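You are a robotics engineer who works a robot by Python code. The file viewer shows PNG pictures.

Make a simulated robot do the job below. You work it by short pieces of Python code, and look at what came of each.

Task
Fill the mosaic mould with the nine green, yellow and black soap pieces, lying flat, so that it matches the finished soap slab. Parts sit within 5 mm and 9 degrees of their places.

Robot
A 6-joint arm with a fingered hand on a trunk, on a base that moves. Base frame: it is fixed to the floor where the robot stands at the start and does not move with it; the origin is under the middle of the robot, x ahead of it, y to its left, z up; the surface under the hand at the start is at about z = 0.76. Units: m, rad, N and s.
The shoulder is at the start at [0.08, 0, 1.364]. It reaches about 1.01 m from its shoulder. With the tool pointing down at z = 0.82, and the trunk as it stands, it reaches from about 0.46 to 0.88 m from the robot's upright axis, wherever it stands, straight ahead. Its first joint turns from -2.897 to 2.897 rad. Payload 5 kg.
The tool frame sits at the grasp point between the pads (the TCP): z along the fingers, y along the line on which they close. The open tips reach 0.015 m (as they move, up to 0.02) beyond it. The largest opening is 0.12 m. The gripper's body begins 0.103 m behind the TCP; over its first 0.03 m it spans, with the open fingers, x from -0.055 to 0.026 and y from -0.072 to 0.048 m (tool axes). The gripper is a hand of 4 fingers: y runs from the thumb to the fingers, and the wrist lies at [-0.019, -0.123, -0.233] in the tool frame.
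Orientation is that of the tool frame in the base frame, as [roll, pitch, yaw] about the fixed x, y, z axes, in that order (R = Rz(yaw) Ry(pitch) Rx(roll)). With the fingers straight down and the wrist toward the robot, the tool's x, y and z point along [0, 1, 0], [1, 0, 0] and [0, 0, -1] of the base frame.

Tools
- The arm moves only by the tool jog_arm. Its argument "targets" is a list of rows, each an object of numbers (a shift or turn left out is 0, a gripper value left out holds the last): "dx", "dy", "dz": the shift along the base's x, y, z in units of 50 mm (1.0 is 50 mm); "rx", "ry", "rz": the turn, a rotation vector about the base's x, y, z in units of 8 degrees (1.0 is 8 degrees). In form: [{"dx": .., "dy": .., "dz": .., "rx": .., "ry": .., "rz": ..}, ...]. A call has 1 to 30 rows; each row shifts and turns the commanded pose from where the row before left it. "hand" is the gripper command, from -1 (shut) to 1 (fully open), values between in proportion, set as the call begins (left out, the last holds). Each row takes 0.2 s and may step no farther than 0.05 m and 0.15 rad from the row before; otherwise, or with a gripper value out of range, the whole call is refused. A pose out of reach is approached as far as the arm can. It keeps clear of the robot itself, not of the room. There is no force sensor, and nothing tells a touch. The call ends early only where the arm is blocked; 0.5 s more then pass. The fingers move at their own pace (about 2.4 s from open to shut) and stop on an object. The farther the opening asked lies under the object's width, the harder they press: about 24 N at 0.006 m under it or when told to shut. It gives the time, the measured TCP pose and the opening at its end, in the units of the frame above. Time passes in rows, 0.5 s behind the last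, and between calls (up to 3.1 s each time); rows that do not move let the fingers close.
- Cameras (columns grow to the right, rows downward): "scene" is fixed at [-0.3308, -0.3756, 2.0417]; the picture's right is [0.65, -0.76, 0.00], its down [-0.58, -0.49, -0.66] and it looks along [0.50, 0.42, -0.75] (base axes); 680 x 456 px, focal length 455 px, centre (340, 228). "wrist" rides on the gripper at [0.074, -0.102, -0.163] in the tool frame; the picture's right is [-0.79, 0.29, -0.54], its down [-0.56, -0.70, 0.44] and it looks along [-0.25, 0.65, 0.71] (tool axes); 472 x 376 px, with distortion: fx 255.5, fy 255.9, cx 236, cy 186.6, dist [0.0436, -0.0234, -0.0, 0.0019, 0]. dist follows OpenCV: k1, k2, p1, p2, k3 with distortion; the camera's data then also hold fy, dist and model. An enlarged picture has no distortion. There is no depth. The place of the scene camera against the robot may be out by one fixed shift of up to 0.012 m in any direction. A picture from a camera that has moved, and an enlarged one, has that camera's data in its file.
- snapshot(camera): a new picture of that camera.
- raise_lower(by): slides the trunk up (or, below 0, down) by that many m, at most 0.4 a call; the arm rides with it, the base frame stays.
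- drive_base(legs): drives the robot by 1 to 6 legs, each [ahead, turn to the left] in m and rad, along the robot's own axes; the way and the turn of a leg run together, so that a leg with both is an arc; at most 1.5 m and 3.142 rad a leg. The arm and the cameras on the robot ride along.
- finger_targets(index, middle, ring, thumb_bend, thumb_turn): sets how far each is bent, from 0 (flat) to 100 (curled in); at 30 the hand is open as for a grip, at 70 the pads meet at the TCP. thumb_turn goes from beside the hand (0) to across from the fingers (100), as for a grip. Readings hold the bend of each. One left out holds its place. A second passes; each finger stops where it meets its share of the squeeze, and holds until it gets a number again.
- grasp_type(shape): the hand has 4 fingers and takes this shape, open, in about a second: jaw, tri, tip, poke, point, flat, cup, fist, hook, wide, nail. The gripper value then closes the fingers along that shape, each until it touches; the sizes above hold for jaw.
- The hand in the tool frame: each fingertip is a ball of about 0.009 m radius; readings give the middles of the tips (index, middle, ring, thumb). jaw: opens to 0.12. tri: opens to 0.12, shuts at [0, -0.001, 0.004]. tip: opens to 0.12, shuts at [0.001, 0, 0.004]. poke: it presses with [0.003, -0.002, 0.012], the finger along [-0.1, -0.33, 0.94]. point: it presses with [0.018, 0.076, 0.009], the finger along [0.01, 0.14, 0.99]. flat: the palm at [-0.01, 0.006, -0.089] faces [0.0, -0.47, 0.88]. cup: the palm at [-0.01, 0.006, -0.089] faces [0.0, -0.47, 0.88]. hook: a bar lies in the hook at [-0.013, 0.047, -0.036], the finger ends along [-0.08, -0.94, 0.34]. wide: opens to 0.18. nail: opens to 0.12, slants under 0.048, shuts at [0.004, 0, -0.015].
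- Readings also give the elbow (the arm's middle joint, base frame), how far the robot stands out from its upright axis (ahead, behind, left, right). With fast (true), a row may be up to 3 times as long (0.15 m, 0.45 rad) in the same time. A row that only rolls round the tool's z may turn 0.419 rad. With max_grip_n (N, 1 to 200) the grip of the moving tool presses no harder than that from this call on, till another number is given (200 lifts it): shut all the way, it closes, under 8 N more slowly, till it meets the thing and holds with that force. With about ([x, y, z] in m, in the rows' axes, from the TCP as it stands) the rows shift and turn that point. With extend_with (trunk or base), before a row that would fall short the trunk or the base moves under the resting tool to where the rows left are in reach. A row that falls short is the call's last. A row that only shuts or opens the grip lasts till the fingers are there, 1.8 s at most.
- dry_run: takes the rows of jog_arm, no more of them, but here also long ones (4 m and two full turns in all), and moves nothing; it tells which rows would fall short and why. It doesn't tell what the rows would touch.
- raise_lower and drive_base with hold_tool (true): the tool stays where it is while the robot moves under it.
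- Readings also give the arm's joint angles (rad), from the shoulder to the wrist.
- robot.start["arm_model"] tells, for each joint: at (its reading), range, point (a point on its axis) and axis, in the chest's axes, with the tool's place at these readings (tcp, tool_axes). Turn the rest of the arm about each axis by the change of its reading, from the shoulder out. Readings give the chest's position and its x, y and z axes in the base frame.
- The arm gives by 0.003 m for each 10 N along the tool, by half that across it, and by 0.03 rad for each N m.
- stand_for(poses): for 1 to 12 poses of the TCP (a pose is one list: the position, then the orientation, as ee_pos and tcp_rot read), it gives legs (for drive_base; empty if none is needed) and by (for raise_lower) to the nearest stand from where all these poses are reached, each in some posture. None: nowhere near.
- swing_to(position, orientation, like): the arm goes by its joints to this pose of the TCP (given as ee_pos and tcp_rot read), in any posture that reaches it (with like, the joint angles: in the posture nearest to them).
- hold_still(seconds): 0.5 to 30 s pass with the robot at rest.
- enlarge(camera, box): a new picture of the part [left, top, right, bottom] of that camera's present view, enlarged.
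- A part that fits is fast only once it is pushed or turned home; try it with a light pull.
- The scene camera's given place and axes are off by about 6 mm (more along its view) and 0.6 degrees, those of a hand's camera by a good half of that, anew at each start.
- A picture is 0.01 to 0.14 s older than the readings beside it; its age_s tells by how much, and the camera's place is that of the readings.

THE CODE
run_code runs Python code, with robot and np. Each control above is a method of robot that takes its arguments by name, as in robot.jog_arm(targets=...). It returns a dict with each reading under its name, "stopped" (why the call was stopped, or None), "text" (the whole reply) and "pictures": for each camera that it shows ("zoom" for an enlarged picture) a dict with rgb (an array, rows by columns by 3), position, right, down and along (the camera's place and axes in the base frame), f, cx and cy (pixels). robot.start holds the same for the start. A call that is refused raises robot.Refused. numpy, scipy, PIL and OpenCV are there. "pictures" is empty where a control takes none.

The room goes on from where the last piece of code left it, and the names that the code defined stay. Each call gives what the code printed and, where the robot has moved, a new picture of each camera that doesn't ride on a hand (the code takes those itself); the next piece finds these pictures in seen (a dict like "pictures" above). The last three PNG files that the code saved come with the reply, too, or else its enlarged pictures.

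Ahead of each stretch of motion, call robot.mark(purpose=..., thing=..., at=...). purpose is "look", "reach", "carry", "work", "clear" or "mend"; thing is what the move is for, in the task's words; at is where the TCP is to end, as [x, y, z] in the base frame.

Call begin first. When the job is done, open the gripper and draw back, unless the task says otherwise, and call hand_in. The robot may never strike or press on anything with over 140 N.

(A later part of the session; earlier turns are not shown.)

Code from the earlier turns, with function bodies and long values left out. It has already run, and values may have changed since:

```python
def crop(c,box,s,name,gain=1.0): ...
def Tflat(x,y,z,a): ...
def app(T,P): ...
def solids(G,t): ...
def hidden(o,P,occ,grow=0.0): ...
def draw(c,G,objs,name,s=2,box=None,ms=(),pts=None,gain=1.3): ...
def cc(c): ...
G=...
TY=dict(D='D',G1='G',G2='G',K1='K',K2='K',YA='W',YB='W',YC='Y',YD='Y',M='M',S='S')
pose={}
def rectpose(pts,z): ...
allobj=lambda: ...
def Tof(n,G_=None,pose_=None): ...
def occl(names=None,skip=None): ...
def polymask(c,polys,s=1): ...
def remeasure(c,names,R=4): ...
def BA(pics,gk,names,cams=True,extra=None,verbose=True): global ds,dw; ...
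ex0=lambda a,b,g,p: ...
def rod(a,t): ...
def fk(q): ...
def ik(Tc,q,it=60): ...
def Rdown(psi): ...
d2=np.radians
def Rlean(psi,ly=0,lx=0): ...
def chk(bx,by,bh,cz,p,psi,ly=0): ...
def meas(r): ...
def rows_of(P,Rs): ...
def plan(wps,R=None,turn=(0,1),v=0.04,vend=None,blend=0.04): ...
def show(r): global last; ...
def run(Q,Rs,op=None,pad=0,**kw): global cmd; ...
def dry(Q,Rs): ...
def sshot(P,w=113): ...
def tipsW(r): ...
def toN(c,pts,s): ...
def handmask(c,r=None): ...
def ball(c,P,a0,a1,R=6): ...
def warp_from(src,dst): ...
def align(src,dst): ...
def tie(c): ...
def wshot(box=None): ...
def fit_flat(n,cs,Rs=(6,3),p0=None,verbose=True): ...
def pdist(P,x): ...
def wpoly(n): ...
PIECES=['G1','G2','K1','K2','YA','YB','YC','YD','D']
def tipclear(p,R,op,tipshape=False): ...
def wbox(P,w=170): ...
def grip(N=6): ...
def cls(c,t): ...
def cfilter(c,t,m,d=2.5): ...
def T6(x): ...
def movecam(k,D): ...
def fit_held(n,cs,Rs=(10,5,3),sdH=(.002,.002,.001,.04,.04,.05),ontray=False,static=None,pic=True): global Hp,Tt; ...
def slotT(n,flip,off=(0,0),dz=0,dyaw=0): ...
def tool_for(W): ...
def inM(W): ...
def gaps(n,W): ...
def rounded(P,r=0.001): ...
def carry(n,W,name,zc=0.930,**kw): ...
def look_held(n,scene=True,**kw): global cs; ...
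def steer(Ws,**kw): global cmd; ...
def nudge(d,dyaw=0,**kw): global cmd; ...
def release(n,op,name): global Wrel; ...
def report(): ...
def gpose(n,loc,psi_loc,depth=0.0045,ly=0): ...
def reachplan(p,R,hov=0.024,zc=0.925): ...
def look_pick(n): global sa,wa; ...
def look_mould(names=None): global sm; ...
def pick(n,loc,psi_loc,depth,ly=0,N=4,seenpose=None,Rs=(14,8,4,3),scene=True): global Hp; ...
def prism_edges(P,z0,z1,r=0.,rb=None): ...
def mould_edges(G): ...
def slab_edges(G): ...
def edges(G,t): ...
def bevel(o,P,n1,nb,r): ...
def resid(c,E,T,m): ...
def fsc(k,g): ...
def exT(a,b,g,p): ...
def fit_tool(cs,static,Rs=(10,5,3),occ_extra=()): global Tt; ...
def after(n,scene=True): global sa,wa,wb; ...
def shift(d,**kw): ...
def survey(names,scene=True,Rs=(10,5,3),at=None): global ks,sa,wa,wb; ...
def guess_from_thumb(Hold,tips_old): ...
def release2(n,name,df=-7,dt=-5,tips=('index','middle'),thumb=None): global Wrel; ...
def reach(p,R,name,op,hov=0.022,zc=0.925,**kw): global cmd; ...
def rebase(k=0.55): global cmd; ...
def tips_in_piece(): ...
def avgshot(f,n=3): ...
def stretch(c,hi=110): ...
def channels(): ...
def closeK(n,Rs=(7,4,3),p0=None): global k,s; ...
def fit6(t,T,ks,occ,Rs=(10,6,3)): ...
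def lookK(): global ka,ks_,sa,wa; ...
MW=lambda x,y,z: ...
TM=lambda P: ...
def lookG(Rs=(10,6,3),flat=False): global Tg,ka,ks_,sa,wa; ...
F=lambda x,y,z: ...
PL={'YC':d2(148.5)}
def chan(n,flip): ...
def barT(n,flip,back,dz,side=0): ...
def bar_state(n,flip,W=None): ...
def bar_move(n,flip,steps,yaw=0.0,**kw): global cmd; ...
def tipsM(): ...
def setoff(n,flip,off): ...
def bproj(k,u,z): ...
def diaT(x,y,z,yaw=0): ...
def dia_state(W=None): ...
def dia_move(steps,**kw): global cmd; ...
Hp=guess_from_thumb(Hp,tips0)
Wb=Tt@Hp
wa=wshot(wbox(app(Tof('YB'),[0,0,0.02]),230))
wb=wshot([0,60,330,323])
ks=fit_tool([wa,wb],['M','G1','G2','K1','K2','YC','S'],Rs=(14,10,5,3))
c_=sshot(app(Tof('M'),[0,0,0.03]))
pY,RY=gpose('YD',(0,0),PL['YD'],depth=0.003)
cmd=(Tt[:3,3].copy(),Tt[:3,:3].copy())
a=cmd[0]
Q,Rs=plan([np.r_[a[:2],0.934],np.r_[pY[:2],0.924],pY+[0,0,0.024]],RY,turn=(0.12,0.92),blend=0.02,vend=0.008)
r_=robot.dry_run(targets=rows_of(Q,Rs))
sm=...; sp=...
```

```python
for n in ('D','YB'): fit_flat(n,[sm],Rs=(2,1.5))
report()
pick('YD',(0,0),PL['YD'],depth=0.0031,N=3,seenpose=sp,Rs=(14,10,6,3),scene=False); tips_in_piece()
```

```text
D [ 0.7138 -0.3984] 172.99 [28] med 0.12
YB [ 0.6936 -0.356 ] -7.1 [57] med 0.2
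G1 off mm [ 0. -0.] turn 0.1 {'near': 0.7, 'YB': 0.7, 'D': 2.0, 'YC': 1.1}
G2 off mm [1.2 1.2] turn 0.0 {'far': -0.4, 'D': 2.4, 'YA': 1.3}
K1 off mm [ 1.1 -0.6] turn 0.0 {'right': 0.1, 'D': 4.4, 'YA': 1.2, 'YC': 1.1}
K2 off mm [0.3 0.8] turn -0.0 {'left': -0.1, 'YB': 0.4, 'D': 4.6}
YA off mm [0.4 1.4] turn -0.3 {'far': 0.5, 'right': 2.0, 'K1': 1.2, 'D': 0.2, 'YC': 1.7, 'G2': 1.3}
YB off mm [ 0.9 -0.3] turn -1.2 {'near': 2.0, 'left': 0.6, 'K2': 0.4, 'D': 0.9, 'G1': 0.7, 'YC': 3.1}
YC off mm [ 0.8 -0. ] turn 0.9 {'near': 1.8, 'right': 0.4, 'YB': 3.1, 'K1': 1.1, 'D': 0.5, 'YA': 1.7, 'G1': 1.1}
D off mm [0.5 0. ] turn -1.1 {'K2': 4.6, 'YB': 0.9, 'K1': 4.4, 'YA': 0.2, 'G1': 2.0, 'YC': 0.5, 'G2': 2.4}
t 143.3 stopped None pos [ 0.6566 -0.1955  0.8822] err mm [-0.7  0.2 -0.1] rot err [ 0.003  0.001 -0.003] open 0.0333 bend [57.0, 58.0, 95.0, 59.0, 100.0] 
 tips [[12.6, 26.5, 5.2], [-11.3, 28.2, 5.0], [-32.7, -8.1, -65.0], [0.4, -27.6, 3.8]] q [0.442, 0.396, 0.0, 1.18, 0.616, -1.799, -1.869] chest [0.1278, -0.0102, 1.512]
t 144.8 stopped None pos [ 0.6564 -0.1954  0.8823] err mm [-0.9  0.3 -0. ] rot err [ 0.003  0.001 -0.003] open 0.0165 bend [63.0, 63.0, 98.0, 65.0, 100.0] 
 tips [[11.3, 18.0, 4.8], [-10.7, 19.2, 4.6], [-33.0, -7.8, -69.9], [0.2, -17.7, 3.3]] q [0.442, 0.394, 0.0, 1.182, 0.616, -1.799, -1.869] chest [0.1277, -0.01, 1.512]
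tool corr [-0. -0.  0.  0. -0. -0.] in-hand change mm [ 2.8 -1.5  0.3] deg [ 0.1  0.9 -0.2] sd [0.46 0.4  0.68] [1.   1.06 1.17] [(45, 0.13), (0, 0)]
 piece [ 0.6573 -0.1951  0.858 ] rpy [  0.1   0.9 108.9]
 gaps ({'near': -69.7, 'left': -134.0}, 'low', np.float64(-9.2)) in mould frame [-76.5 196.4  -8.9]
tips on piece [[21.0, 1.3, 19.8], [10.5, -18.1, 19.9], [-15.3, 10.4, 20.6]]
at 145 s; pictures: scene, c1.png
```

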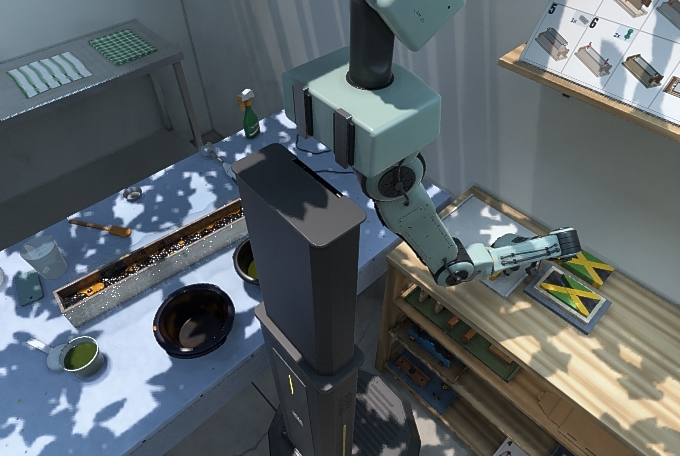

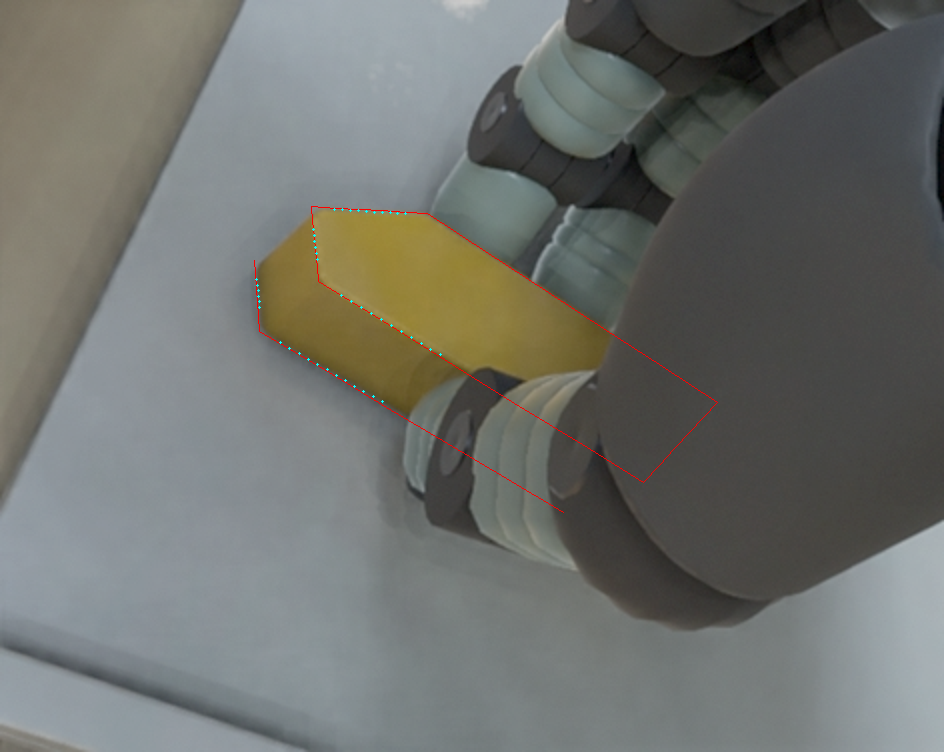

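```python
W=barT('YD',False,-2.0,30); print(gaps('YD',W)); p,R=tool_for(W); R=Rdown(np.arctan2(R[1,1],R[0,1])); p=app(W,[0,0,0.006])-R@app(Hp,[0,0,0.006])
cmd=(Tt[:3,3].copy(),Tt[:3,:3].copy()); a=cmd[0]
Q,Rs=plan([np.r_[a[:2],0.928],np.r_[p[:2],max(0.932,p[2]+0.012)],p],R,turn=(0.1,0.88),blend=0.025,vend=0.006)
r_=robot.dry_run(targets=rows_of(Q,Rs)); print(len(Q),r_['text'][:200])
if 'every row is in reach' in r_['text']:
    robot.mark(purpose='carry',thing='yellow soap piece',at=(p-[0,0,0.012]).tolist()); run(Q,Rs,pad=1)
    look_held('YD',scene=False,Rs=(16,12,8,5,3)); bar_state('YD',False); tips_in_piece(); print(tipsM())
    c_=sshot(app(Tof('M'),[0,0,0.03])); draw(cc(c_),G,[('Y',Tt@Hp)],'c2.png',s=2,gain=1.5)
```

```text
({'far': -0.3, 'left': -0.9, 'K2': 1.3, 'YB': 2.9, 'D': 2.1, 'YA': 4.0, 'G2': 1.3}, 'low', np.float64(30.0))
19 every row is in reach
fingertips at the last pose, as now bent (base frame): [[0.764, -0.36, 0.916], [0.752, -0.378, 0.916], [0.717, -0.38, 0.991], [0.729, -0.347, 0.917]]
t 148.9 stopped None pos [ 0.7439 -0.3577  0.9226] err mm [0.4 0.5 1.4] rot err [0.002 0.006 0.004] open 0.0165 bend [63.0, 63.0, 98.0, 65.0, 100.0] 
 tips [[11.3, 18.0, 4.8], [-10.7, 19.2, 4.6], [-33.2, -7.3, -71.0], [0.2, -17.7, 3.3]] q [0.426, 0.332, 0.0, 1.4, -0.051, -1.093, 0.079] chest [0.1277, -0.0099, 1.512]
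tool corr [-0.9  0.7  0.4  0.3 -0.7  0. ] in-hand change mm [ 0.1 -0.1  0.1] deg [1.2 1.8 0.7] sd [0.56 0.51 0.94] [1.03 1.28 1.25] [(43, 0.14), (226, 0.31)]
 piece [ 0.7432 -0.3595  0.8981] rpy [ 1.4  3.2 -5. ]
 gaps ({'far': 0.1, 'left': -0.9, 'K2': 0.8, 'YB': 2.7, 'D': 1.9, 'YA': 3.5, 'G2': 0.7}, 'low', np.float64(30.3)) in mould frame [25.7 41.7 31.1]
 bar: back -1.7 side(+ to black) -0.0 z 31.1 yaw 0.9  top leans outward 0.5, to black -3.5 deg
tips on piece [[20.8, 1.1, 20.3], [10.1, -18.1, 20.5], [-15.3, 10.7, 19.8]]
[[47.7 42.7 50.3]
 [37.3 23.3 50.5]
 [11.4 51.7 52. ]]
at 149 s; pictures: scene, c1.png, c2.png
```

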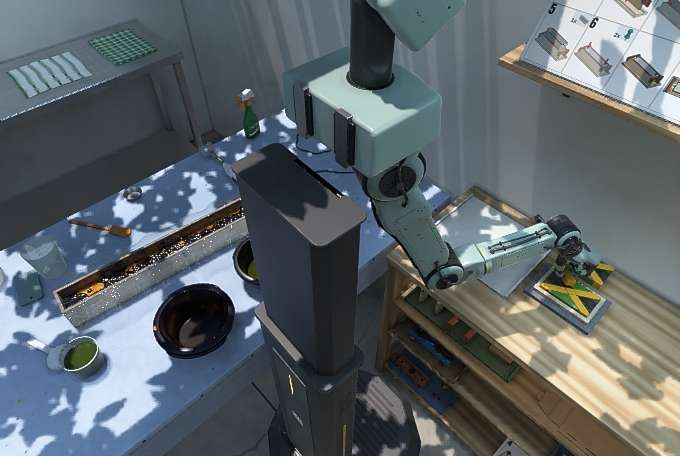

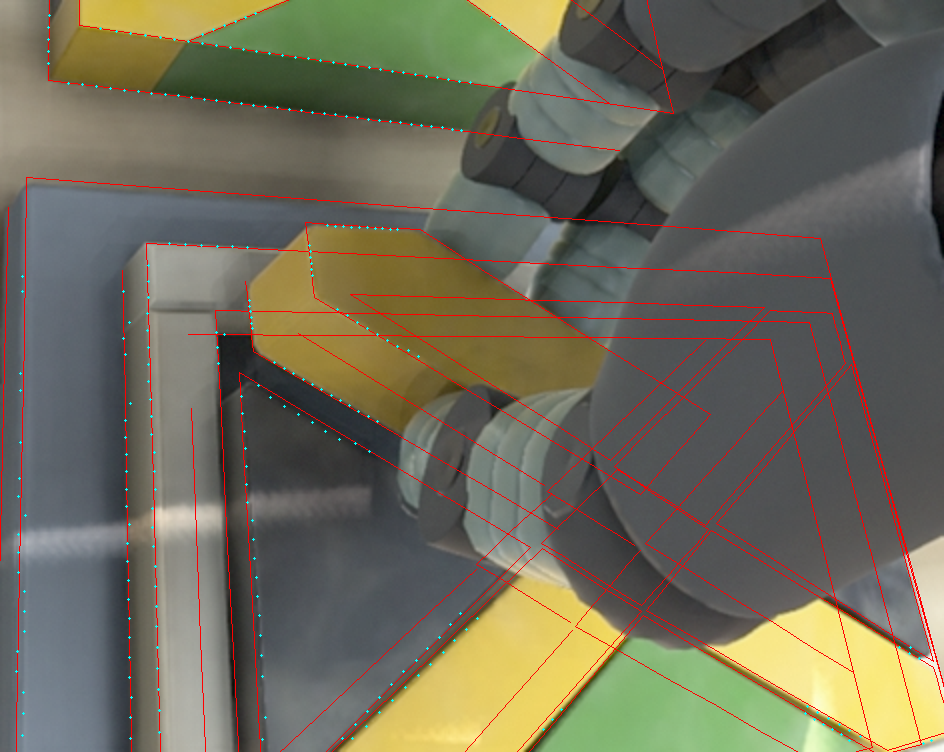

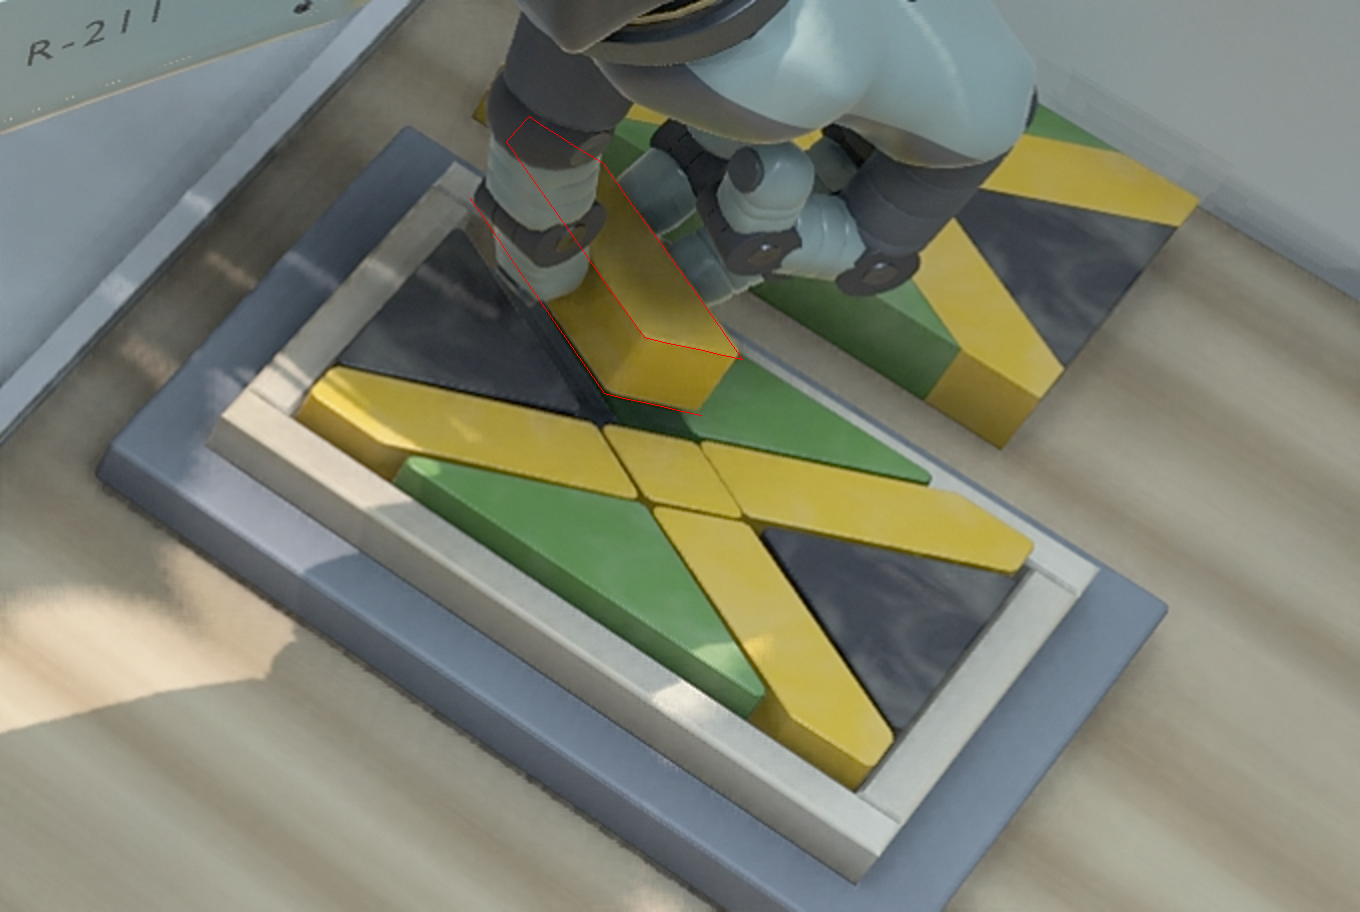

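```python
look_held('YD',scene=True,Rs=(12,8,5,3)); bar_state('YD',False); tips_in_piece(); print(tipsM())
```

```text
tool corr [-0.9  0.8  0.4  0.6 -0.5  0.1] in-hand change mm [ 0.3 -0.3  0. ] deg [ 0.5 -0.5  1.3] sd [0.35 0.22 0.48] [0.71 0.62 0.59] [(43, 0.35), (230, 0.31), (81, 0.49), (0, 0)]
 piece [ 0.7437 -0.3596  0.8981] rpy [ 2.   2.7 -3.7]
 gaps ({'far': -0.1, 'left': -1.2, 'K2': 0.6, 'YB': 3.4, 'D': 2.4, 'YA': 3.6, 'G2': -0.6}, 'low', np.float64(30.4)) in mould frame [26.2 41.6 31.2]
 bar: back -1.8 side(+ to black) -0.5 z 31.2 yaw 2.2  top leans outward -0.2, to black -3.4 deg
tips on piece [[20.6, 1.0, 20.1], [9.4, -18.0, 20.5], [-15.4, 11.4, 19.8]]
[[47.7 42.7 50.3]
 [37.3 23.2 50.6]
 [11.4 51.7 52.1]]
at 149 s; pictures: c1.png, c2.png
```

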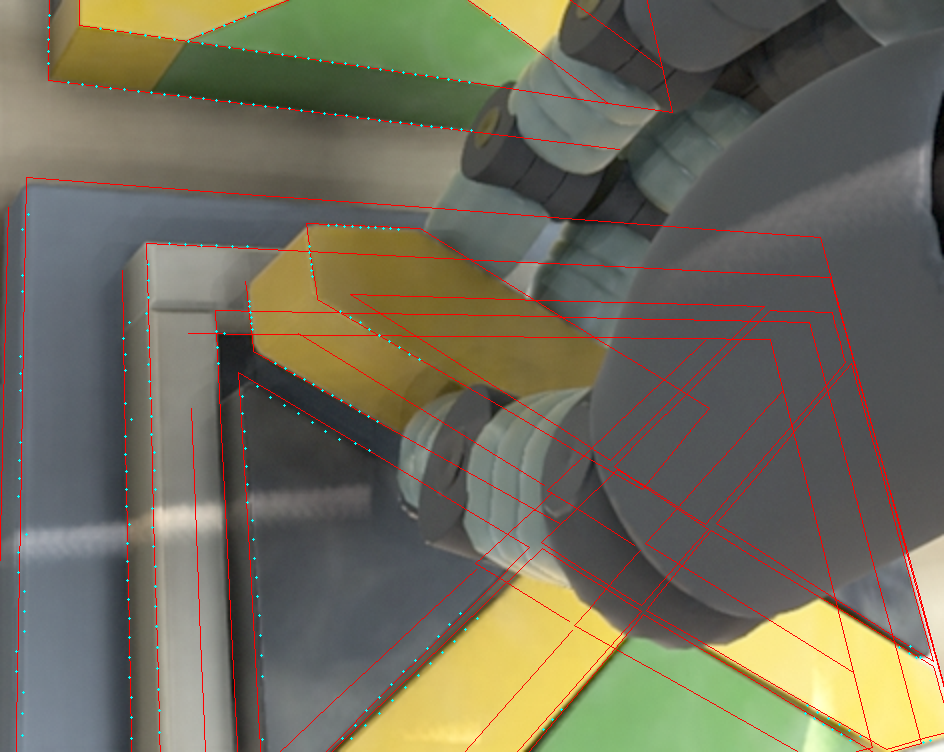

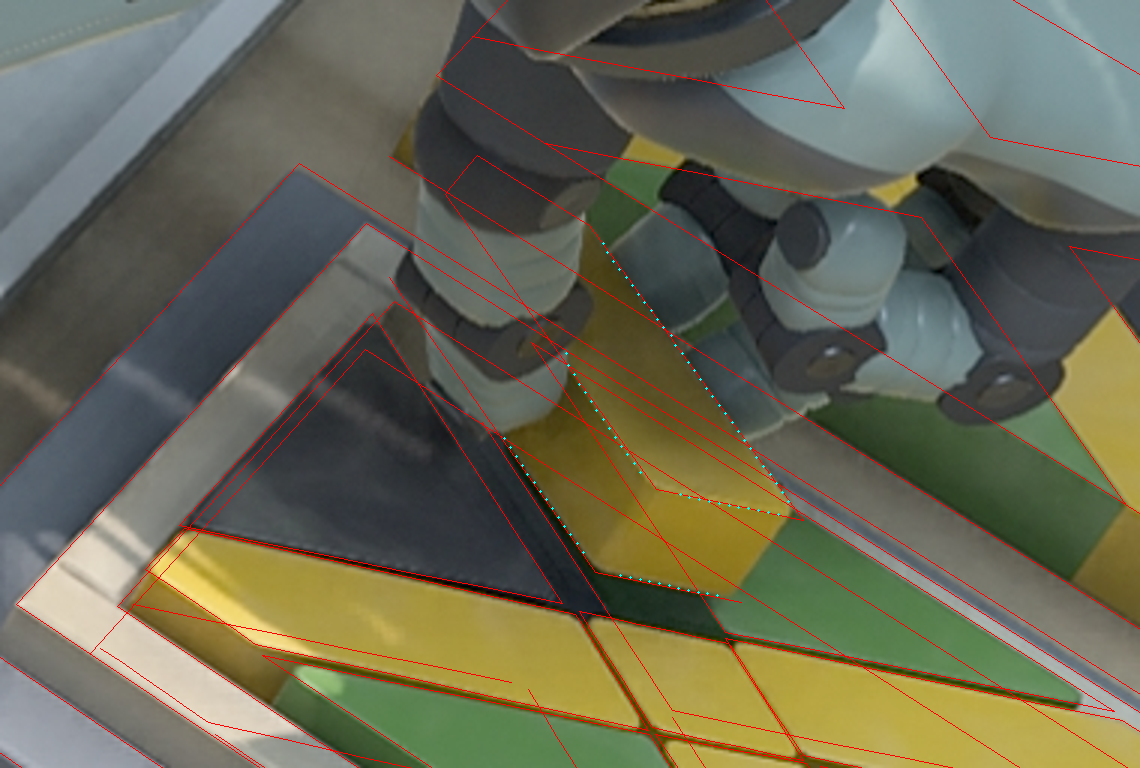

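```python
steer([barT('YD',False,-1.5,29,0),barT('YD',False,-1.5,26.5,0)],pad=1)
look_held('YD',scene=True,Rs=(14,10,6,4,3),sdH=(0.001,0.001,0.001,0.02,0.02,0.02)); bar_state('YD',False); tips_in_piece(); print(tipsM())
```

```text
t 149.8 stopped None pos [ 0.7416 -0.3585  0.9163] err mm [-0.8 -0.6 -1.2] rot err [-0.    -0.005  0.004] open 0.0166 bend [63.0, 63.0, 98.0, 65.0, 100.0] 
 tips [[11.3, 18.0, 4.8], [-10.7, 19.2, 4.6], [-33.2, -7.3, -71.0], [-0.3, -18.7, 3.0]] q [0.412, 0.29, 0.0, 1.424, -0.098, -1.016, 0.14] chest [0.1278, -0.0102, 1.512]
tool corr [ 0.6  1.3 -0.1 -0.1 -0.1 -0.2] in-hand change mm [-0.2  0.3  0.3] deg [-0.2  0.1 -0.3] sd [0.31 0.2  0.45] [0.6  0.55 0.45] [(44, 0.29), (233, 0.39), (83, 0.46), (0, 0)]
 piece [ 0.7436 -0.3602  0.8927] rpy [-0.2 -0.1 -5.9]
 gaps ({'far': -0.7, 'left': 0.1, 'K2': 2.1, 'YB': 2.8, 'D': 1.9, 'YA': 3.0, 'G2': 0.4}, 'low', np.float64(25.6)) in mould frame [26.3 41.  25.7]
 bar: back -1.3 side(+ to black) -0.9 z 25.7 yaw -0.1  top leans outward 0.1, to black 0.2 deg
tips on piece [[20.7, 0.8, 19.9], [9.7, -18.3, 20.2], [-16.4, 11.1, 19.7]]
[[46.9 41.8 45.7]
 [35.9 22.7 46. ]
 [ 9.8 52.2 45.4]]
at 150 s; pictures: scene, c1.png, c2.png
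```

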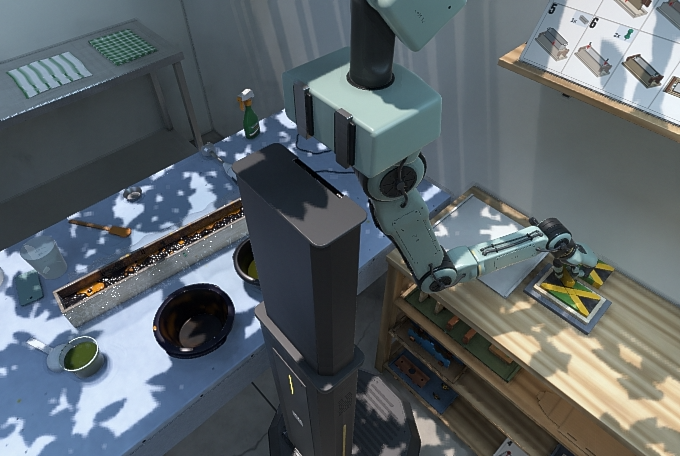

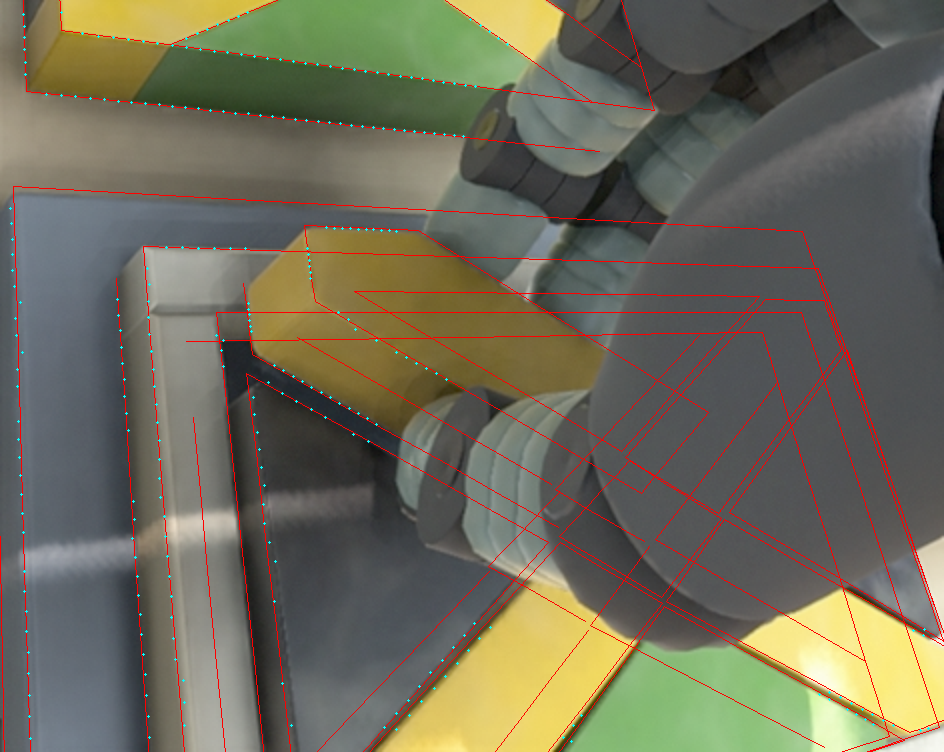

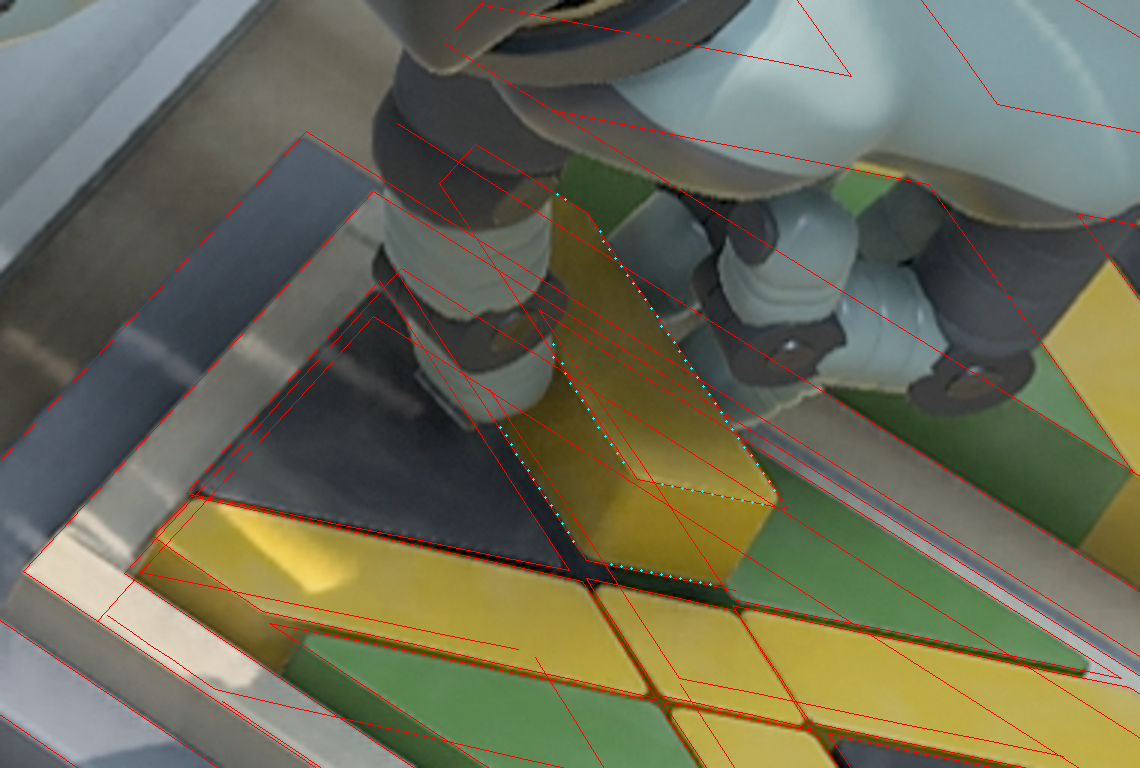

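```python
bar_move('YD',False,[(-1.2,0.1,25.2),(-1.0,0.1,21.5),(0.4,0.1,18.3)],pad=1)
look_held('YD',scene=True,Rs=(14,10,6,4,3),sdH=(0.0008,0.0008,0.0008,0.012,0.012,0.012)); bar_state('YD',False); tips_in_piece(); print(tipsM())
```

```text
t 150.7 stopped None pos [ 0.7417 -0.3579  0.9096] err mm [0.5 1.7 0.6] rot err [-0.001  0.001 -0.002] open 0.0166 bend [63.0, 63.0, 98.0, 65.0, 100.0] 
 tips [[11.3, 18.0, 4.8], [-10.7, 19.2, 4.6], [-33.2, -7.3, -71.0], [-0.3, -18.7, 3.0]] q [0.415, 0.284, 0.0, 1.408, -0.094, -0.997, 0.136] chest [0.128, -0.0103, 1.512]
tool corr [-1.3  0.2  0.6 -0.3 -0.6 -0.4] in-hand change mm [ 0.5 -0.1 -0.2] deg [-0.4 -0.3 -0. ] sd [0.34 0.27 0.49] [0.5  0.57 0.4 ] [(31, 0.54), (194, 0.41), (58, 0.34), (0, 0)]
 piece [ 0.7423 -0.3608  0.8851] rpy [-0.6 -0.4 -6. ]
 gaps ({'far': 0.6, 'left': 0.8, 'K2': 1.3, 'YB': 1.3, 'D': 0.4, 'YA': 2.3, 'G2': 1.1}, 'low', np.float64(17.8)) in mould frame [24.9 40.3 18.1]
 bar: back -0.0 side(+ to black) -0.1 z 18.1 yaw -0.1  top leans outward 0.3, to black 0.7 deg
tips on piece [[20.2, 0.9, 20.0], [9.2, -18.2, 20.2], [-16.9, 11.2, 20.1]]
[[45.  41.4 38.3]
 [34.  22.3 38.6]
 [ 7.9 51.8 38. ]]
at 151 s; pictures: scene, c1.png, c2.png
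```

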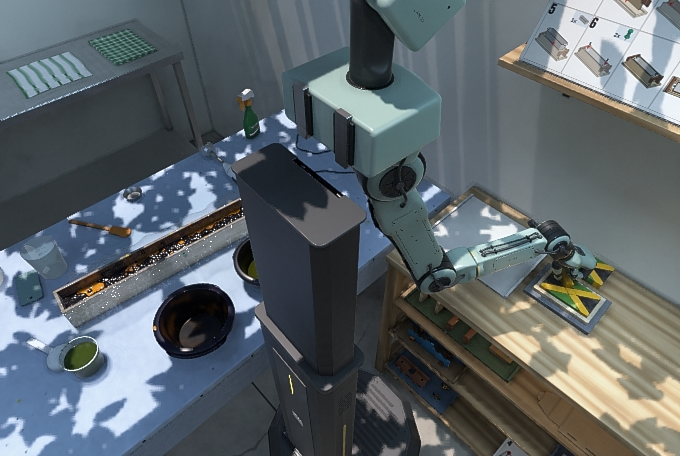

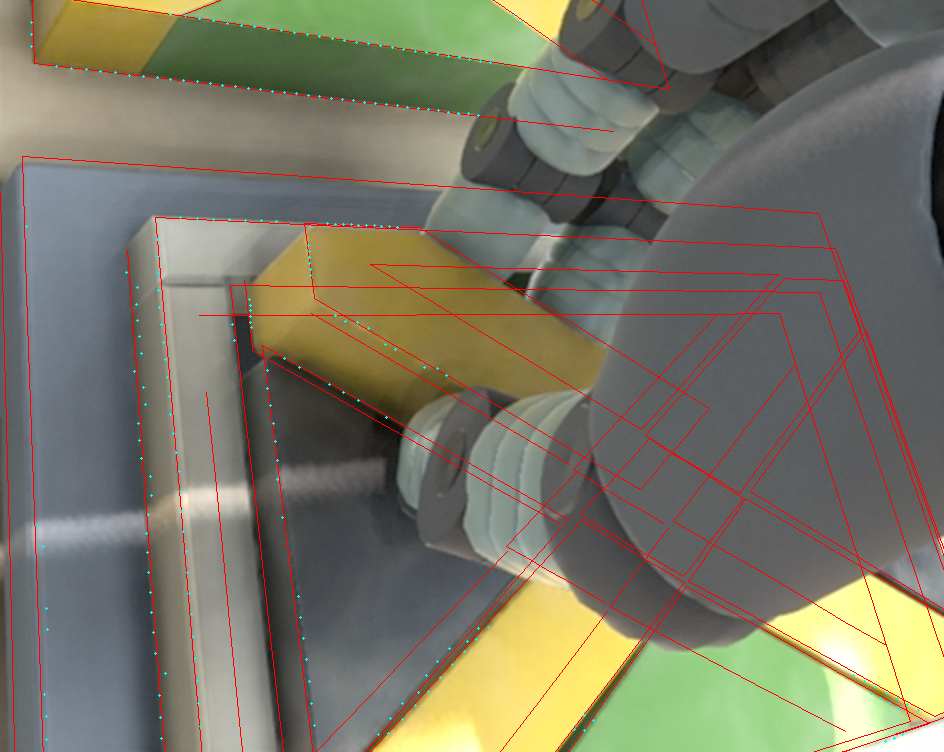

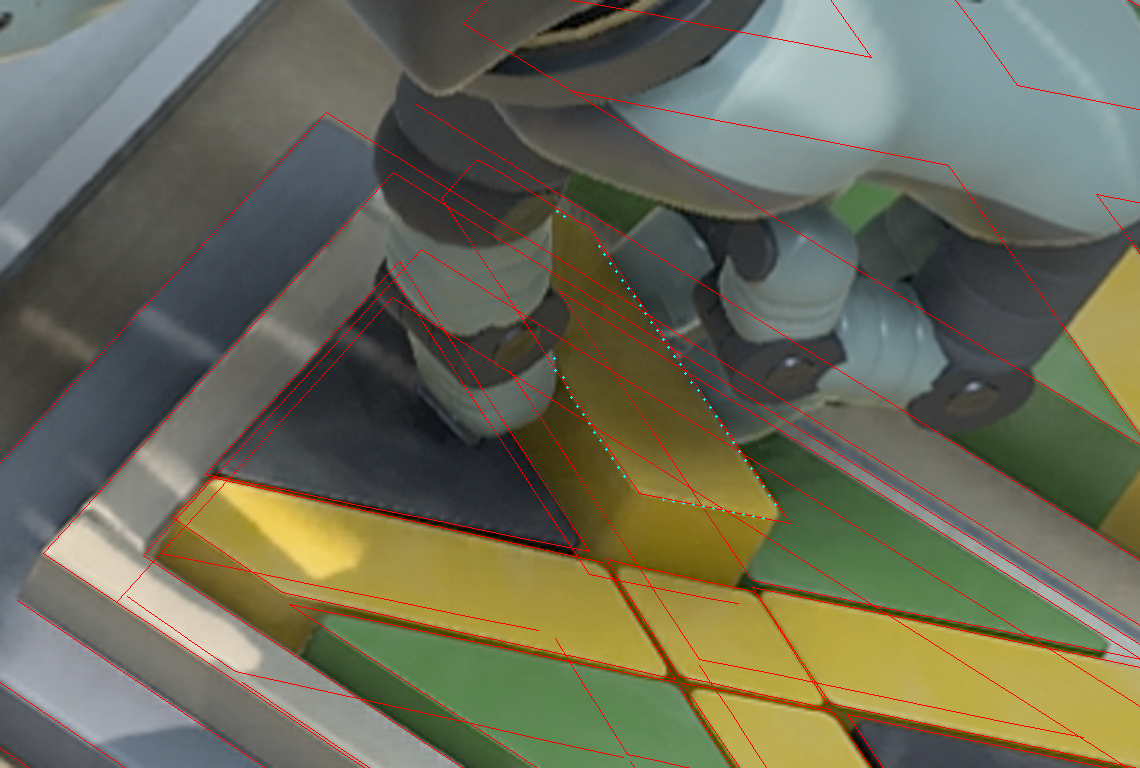

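```python
Wb=Tt@Hp
release('YD',0.031,'yellow soap piece'); pose['YD']=np.r_[Wb[:2,3],np.arctan2(Wb[1,0],Wb[0,0])]
wa=wshot(wbox(app(Tof('YD'),[0,0,0.02]),230)); wb=wshot([0,60,330,323]); ks=fit_tool([wa,wb],['M','G1','G2','K1','K2','YC','S'],Rs=(14,10,5,3))
draw(ks[0],G,[('Y',Tof('YD')),('M',Tof('M'))],'c1.png',s=2,gain=1.5)
c_=sshot(app(Tof('M'),[0,0,0.03])); draw(cc(c_),G,[('Y',Tof('YD'))],'c2.png',s=3,box=(100,60,560,400),gain=1.5)
```

```text
t 152.4 stopped None pos [ 0.7414 -0.3577  0.9098] err mm [0.2 1.9 0.8] rot err [-0.001  0.001 -0.002] open 0.0303 bend [60.0, 60.0, 95.0, 60.0, 100.0] 
 tips [[12.4, 25.1, 5.5], [-11.0, 23.3, 4.5], [-33.1, -8.3, -64.2], [0.6, -26.0, 3.7]] q [0.415, 0.284, 0.0, 1.41, -0.094, -0.997, 0.136] chest [0.1278, -0.0101, 1.512]
tool [ 0.7407 -0.3593  0.9091] corr [-1.7  0.4  0.7 -1.2 -0.4 -1. ] 882 0.23
at 152 s; pictures: scene, c1.png, c2.png
```

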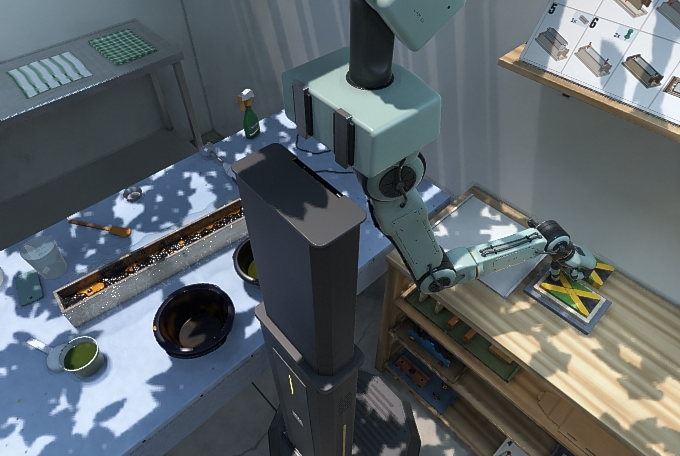

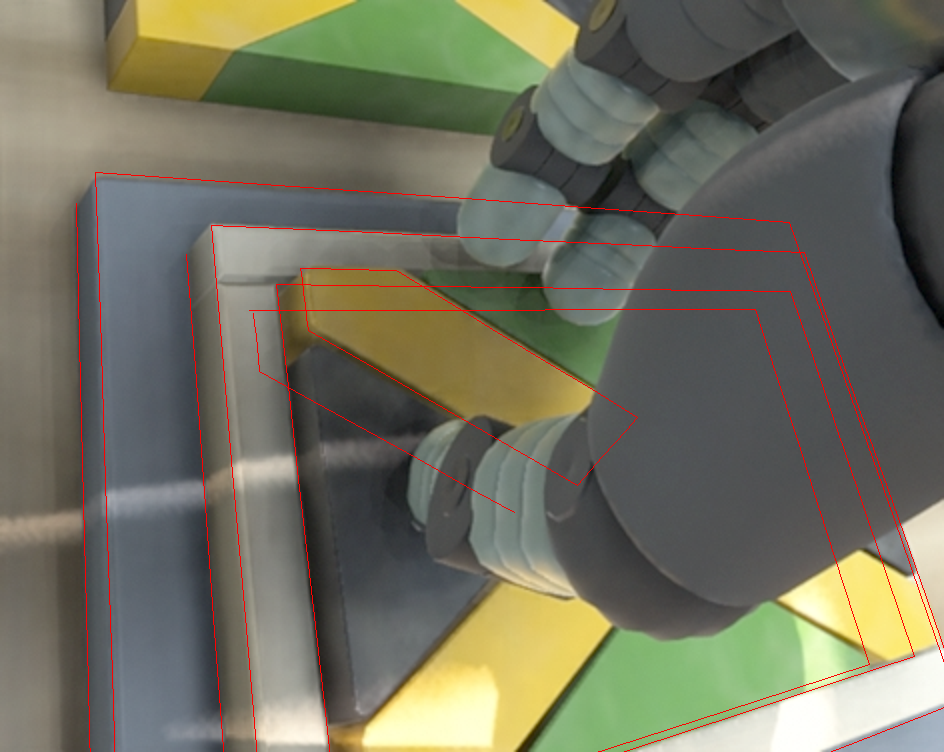

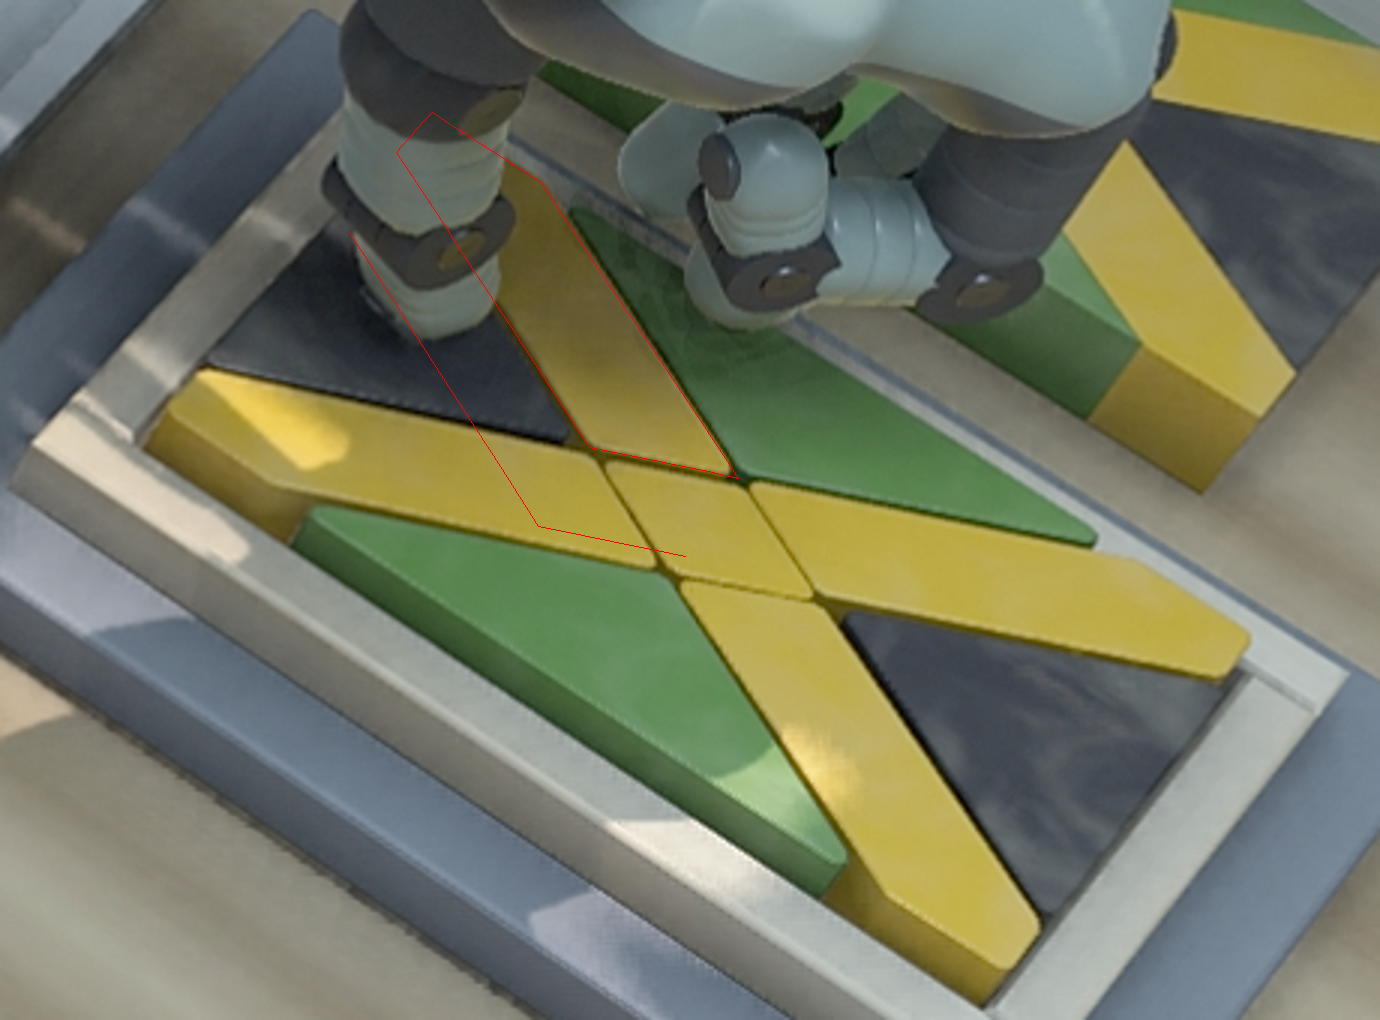

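```python
cmd=(Tt[:3,3].copy(),Tt[:3,:3].copy()); a=cmd[0].copy(); pe=np.array([0.68,-0.25,1.03])
robot.mark(purpose='clear',thing='mosaic mould',at=pe.tolist())
run([a+[0,0,0.012],a+[0,0,0.04]],[cmd[1]]*2)
Q,Rs=plan([cmd[0]+[-0.005,0.01,0.04],pe],Rdown(d2(-30)),turn=(0.1,0.9),blend=0.03,v=0.03,vend=0.008)
r_=robot.dry_run(targets=rows_of(Q,Rs)); print(len(Q),r_['text'][:120])
if 'every row is in reach' in r_['text']: run(Q,Rs,op=0.12,max_grip_n=200)
sm=avgshot(lambda:sshot(app(Tof('M'),[0.04,0,0.01])),3); crop(sm,(0,0,680,456),2,'c1.png',1.3)
old=pose['M'].copy(); fit_flat('M',[sm],Rs=(4,3),verbose=False); print('mould moved',((pose['M']-old)*1000).round(2)); pose['M']=old
old=pose['S'].copy(); fit_flat('S',[sm],Rs=(4,3),verbose=False); print('slab moved',((pose['S']-old)*1000).round(2)); pose['S']=old
for n in PIECES: fit_flat(n,[sm],Rs=(2,1.5),verbose=False)
report(); draw(cc(sm),G,[(TY[n],Tof(n)) for n in PIECES],'c2.png',s=3,box=(60,100,540,440),gain=1.4)
```

```text
t 153.1 stopped None pos [ 0.7421 -0.3573  0.9491] err mm [ 1.4  2.  -0. ] rot err [-0.002  0.003 -0.002] open 0.0304 bend [60.0, 60.0, 95.0, 60.0, 100.0] 
 tips [[12.4, 25.1, 5.5], [-11.0, 23.3, 4.5], [-33.1, -8.3, -64.2], [0.6, -26.0, 3.7]] q [0.41, 0.291, 0.0, 1.513, -0.093, -1.107, 0.131] chest [0.1276, -0.01, 1.512]
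8 every row is in reach
fingertips at the last pose, as now bent (base frame): [[0.707, -0.251, 1.025], [0.695, -0.27, 1.0
t 155.1 stopped None pos [ 0.6782 -0.2479  1.0298] err mm [-1.8  2.1 -0.2] rot err [-0.    -0.004 -0.001] open 0.119 bend [31.0, 30.0, 95.0, 30.0, 97.0] 
 tips [[11.3, 66.7, 4.0], [-11.3, 68.3, 4.6], [-33.1, -8.3, -64.2], [-0.5, -69.9, 2.6]] q [0.321, 0.127, 0.0, 2.009, -0.03, -1.487, 0.045] chest [0.1277, -0.0099, 1.512]
mould moved [ 0.1  -0.    0.18]
slab moved [ 0.07 -0.    0.53]
G1 off mm [-0.1 -0.2] turn 0.3 {'near': 0.4, 'YB': 0.9, 'D': 1.6, 'YC': 1.2}
G2 off mm [1.4 0.8] turn -0.1 {'far': -0.7, 'YD': 0.7, 'D': 3.1, 'YA': 1.1}
K1 off mm [ 1.2 -0.1] turn 0.1 {'right': 0.5, 'D': 3.7, 'YA': 0.9, 'YC': 1.0}
K2 off mm [1.1 0.8] turn -0.1 {'left': -0.2, 'YB': 1.1, 'YD': 1.2, 'D': 5.0}
YA off mm [0.7 1.3] turn -0.4 {'far': 0.2, 'right': 1.9, 'K1': 0.9, 'YD': 2.2, 'D': 0.8, 'YC': 2.5, 'G2': 1.1}
YB off mm [ 0.8 -0.2] turn -1.3 {'near': 2.0, 'left': 0.5, 'K2': 1.1, 'YD': 1.8, 'D': 0.4, 'G1': 0.9, 'YC': 3.8}
YC off mm [ 0.5 -0.6] turn 0.9 {'near': 1.5, 'right': -0.2, 'YB': 3.8, 'K1': 1.0, 'D': 0.8, 'YA': 2.5, 'G1': 1.2}
YD off mm [ 0.8 -0.3] turn -0.6 {'far': -0.4, 'left': 1.2, 'K2': 1.2, 'YB': 1.8, 'D': 1.5, 'YA': 2.2, 'G2': 0.7}
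D off mm [-0.1 -0.3] turn -0.1 {'K2': 5.0, 'YB': 0.4, 'K1': 3.7, 'YD': 1.5, 'YA': 0.8, 'G1': 1.6, 'YC': 0.8, 'G2': 3.1}
at 155 s; pictures: scene, c1.png, c2.png
```

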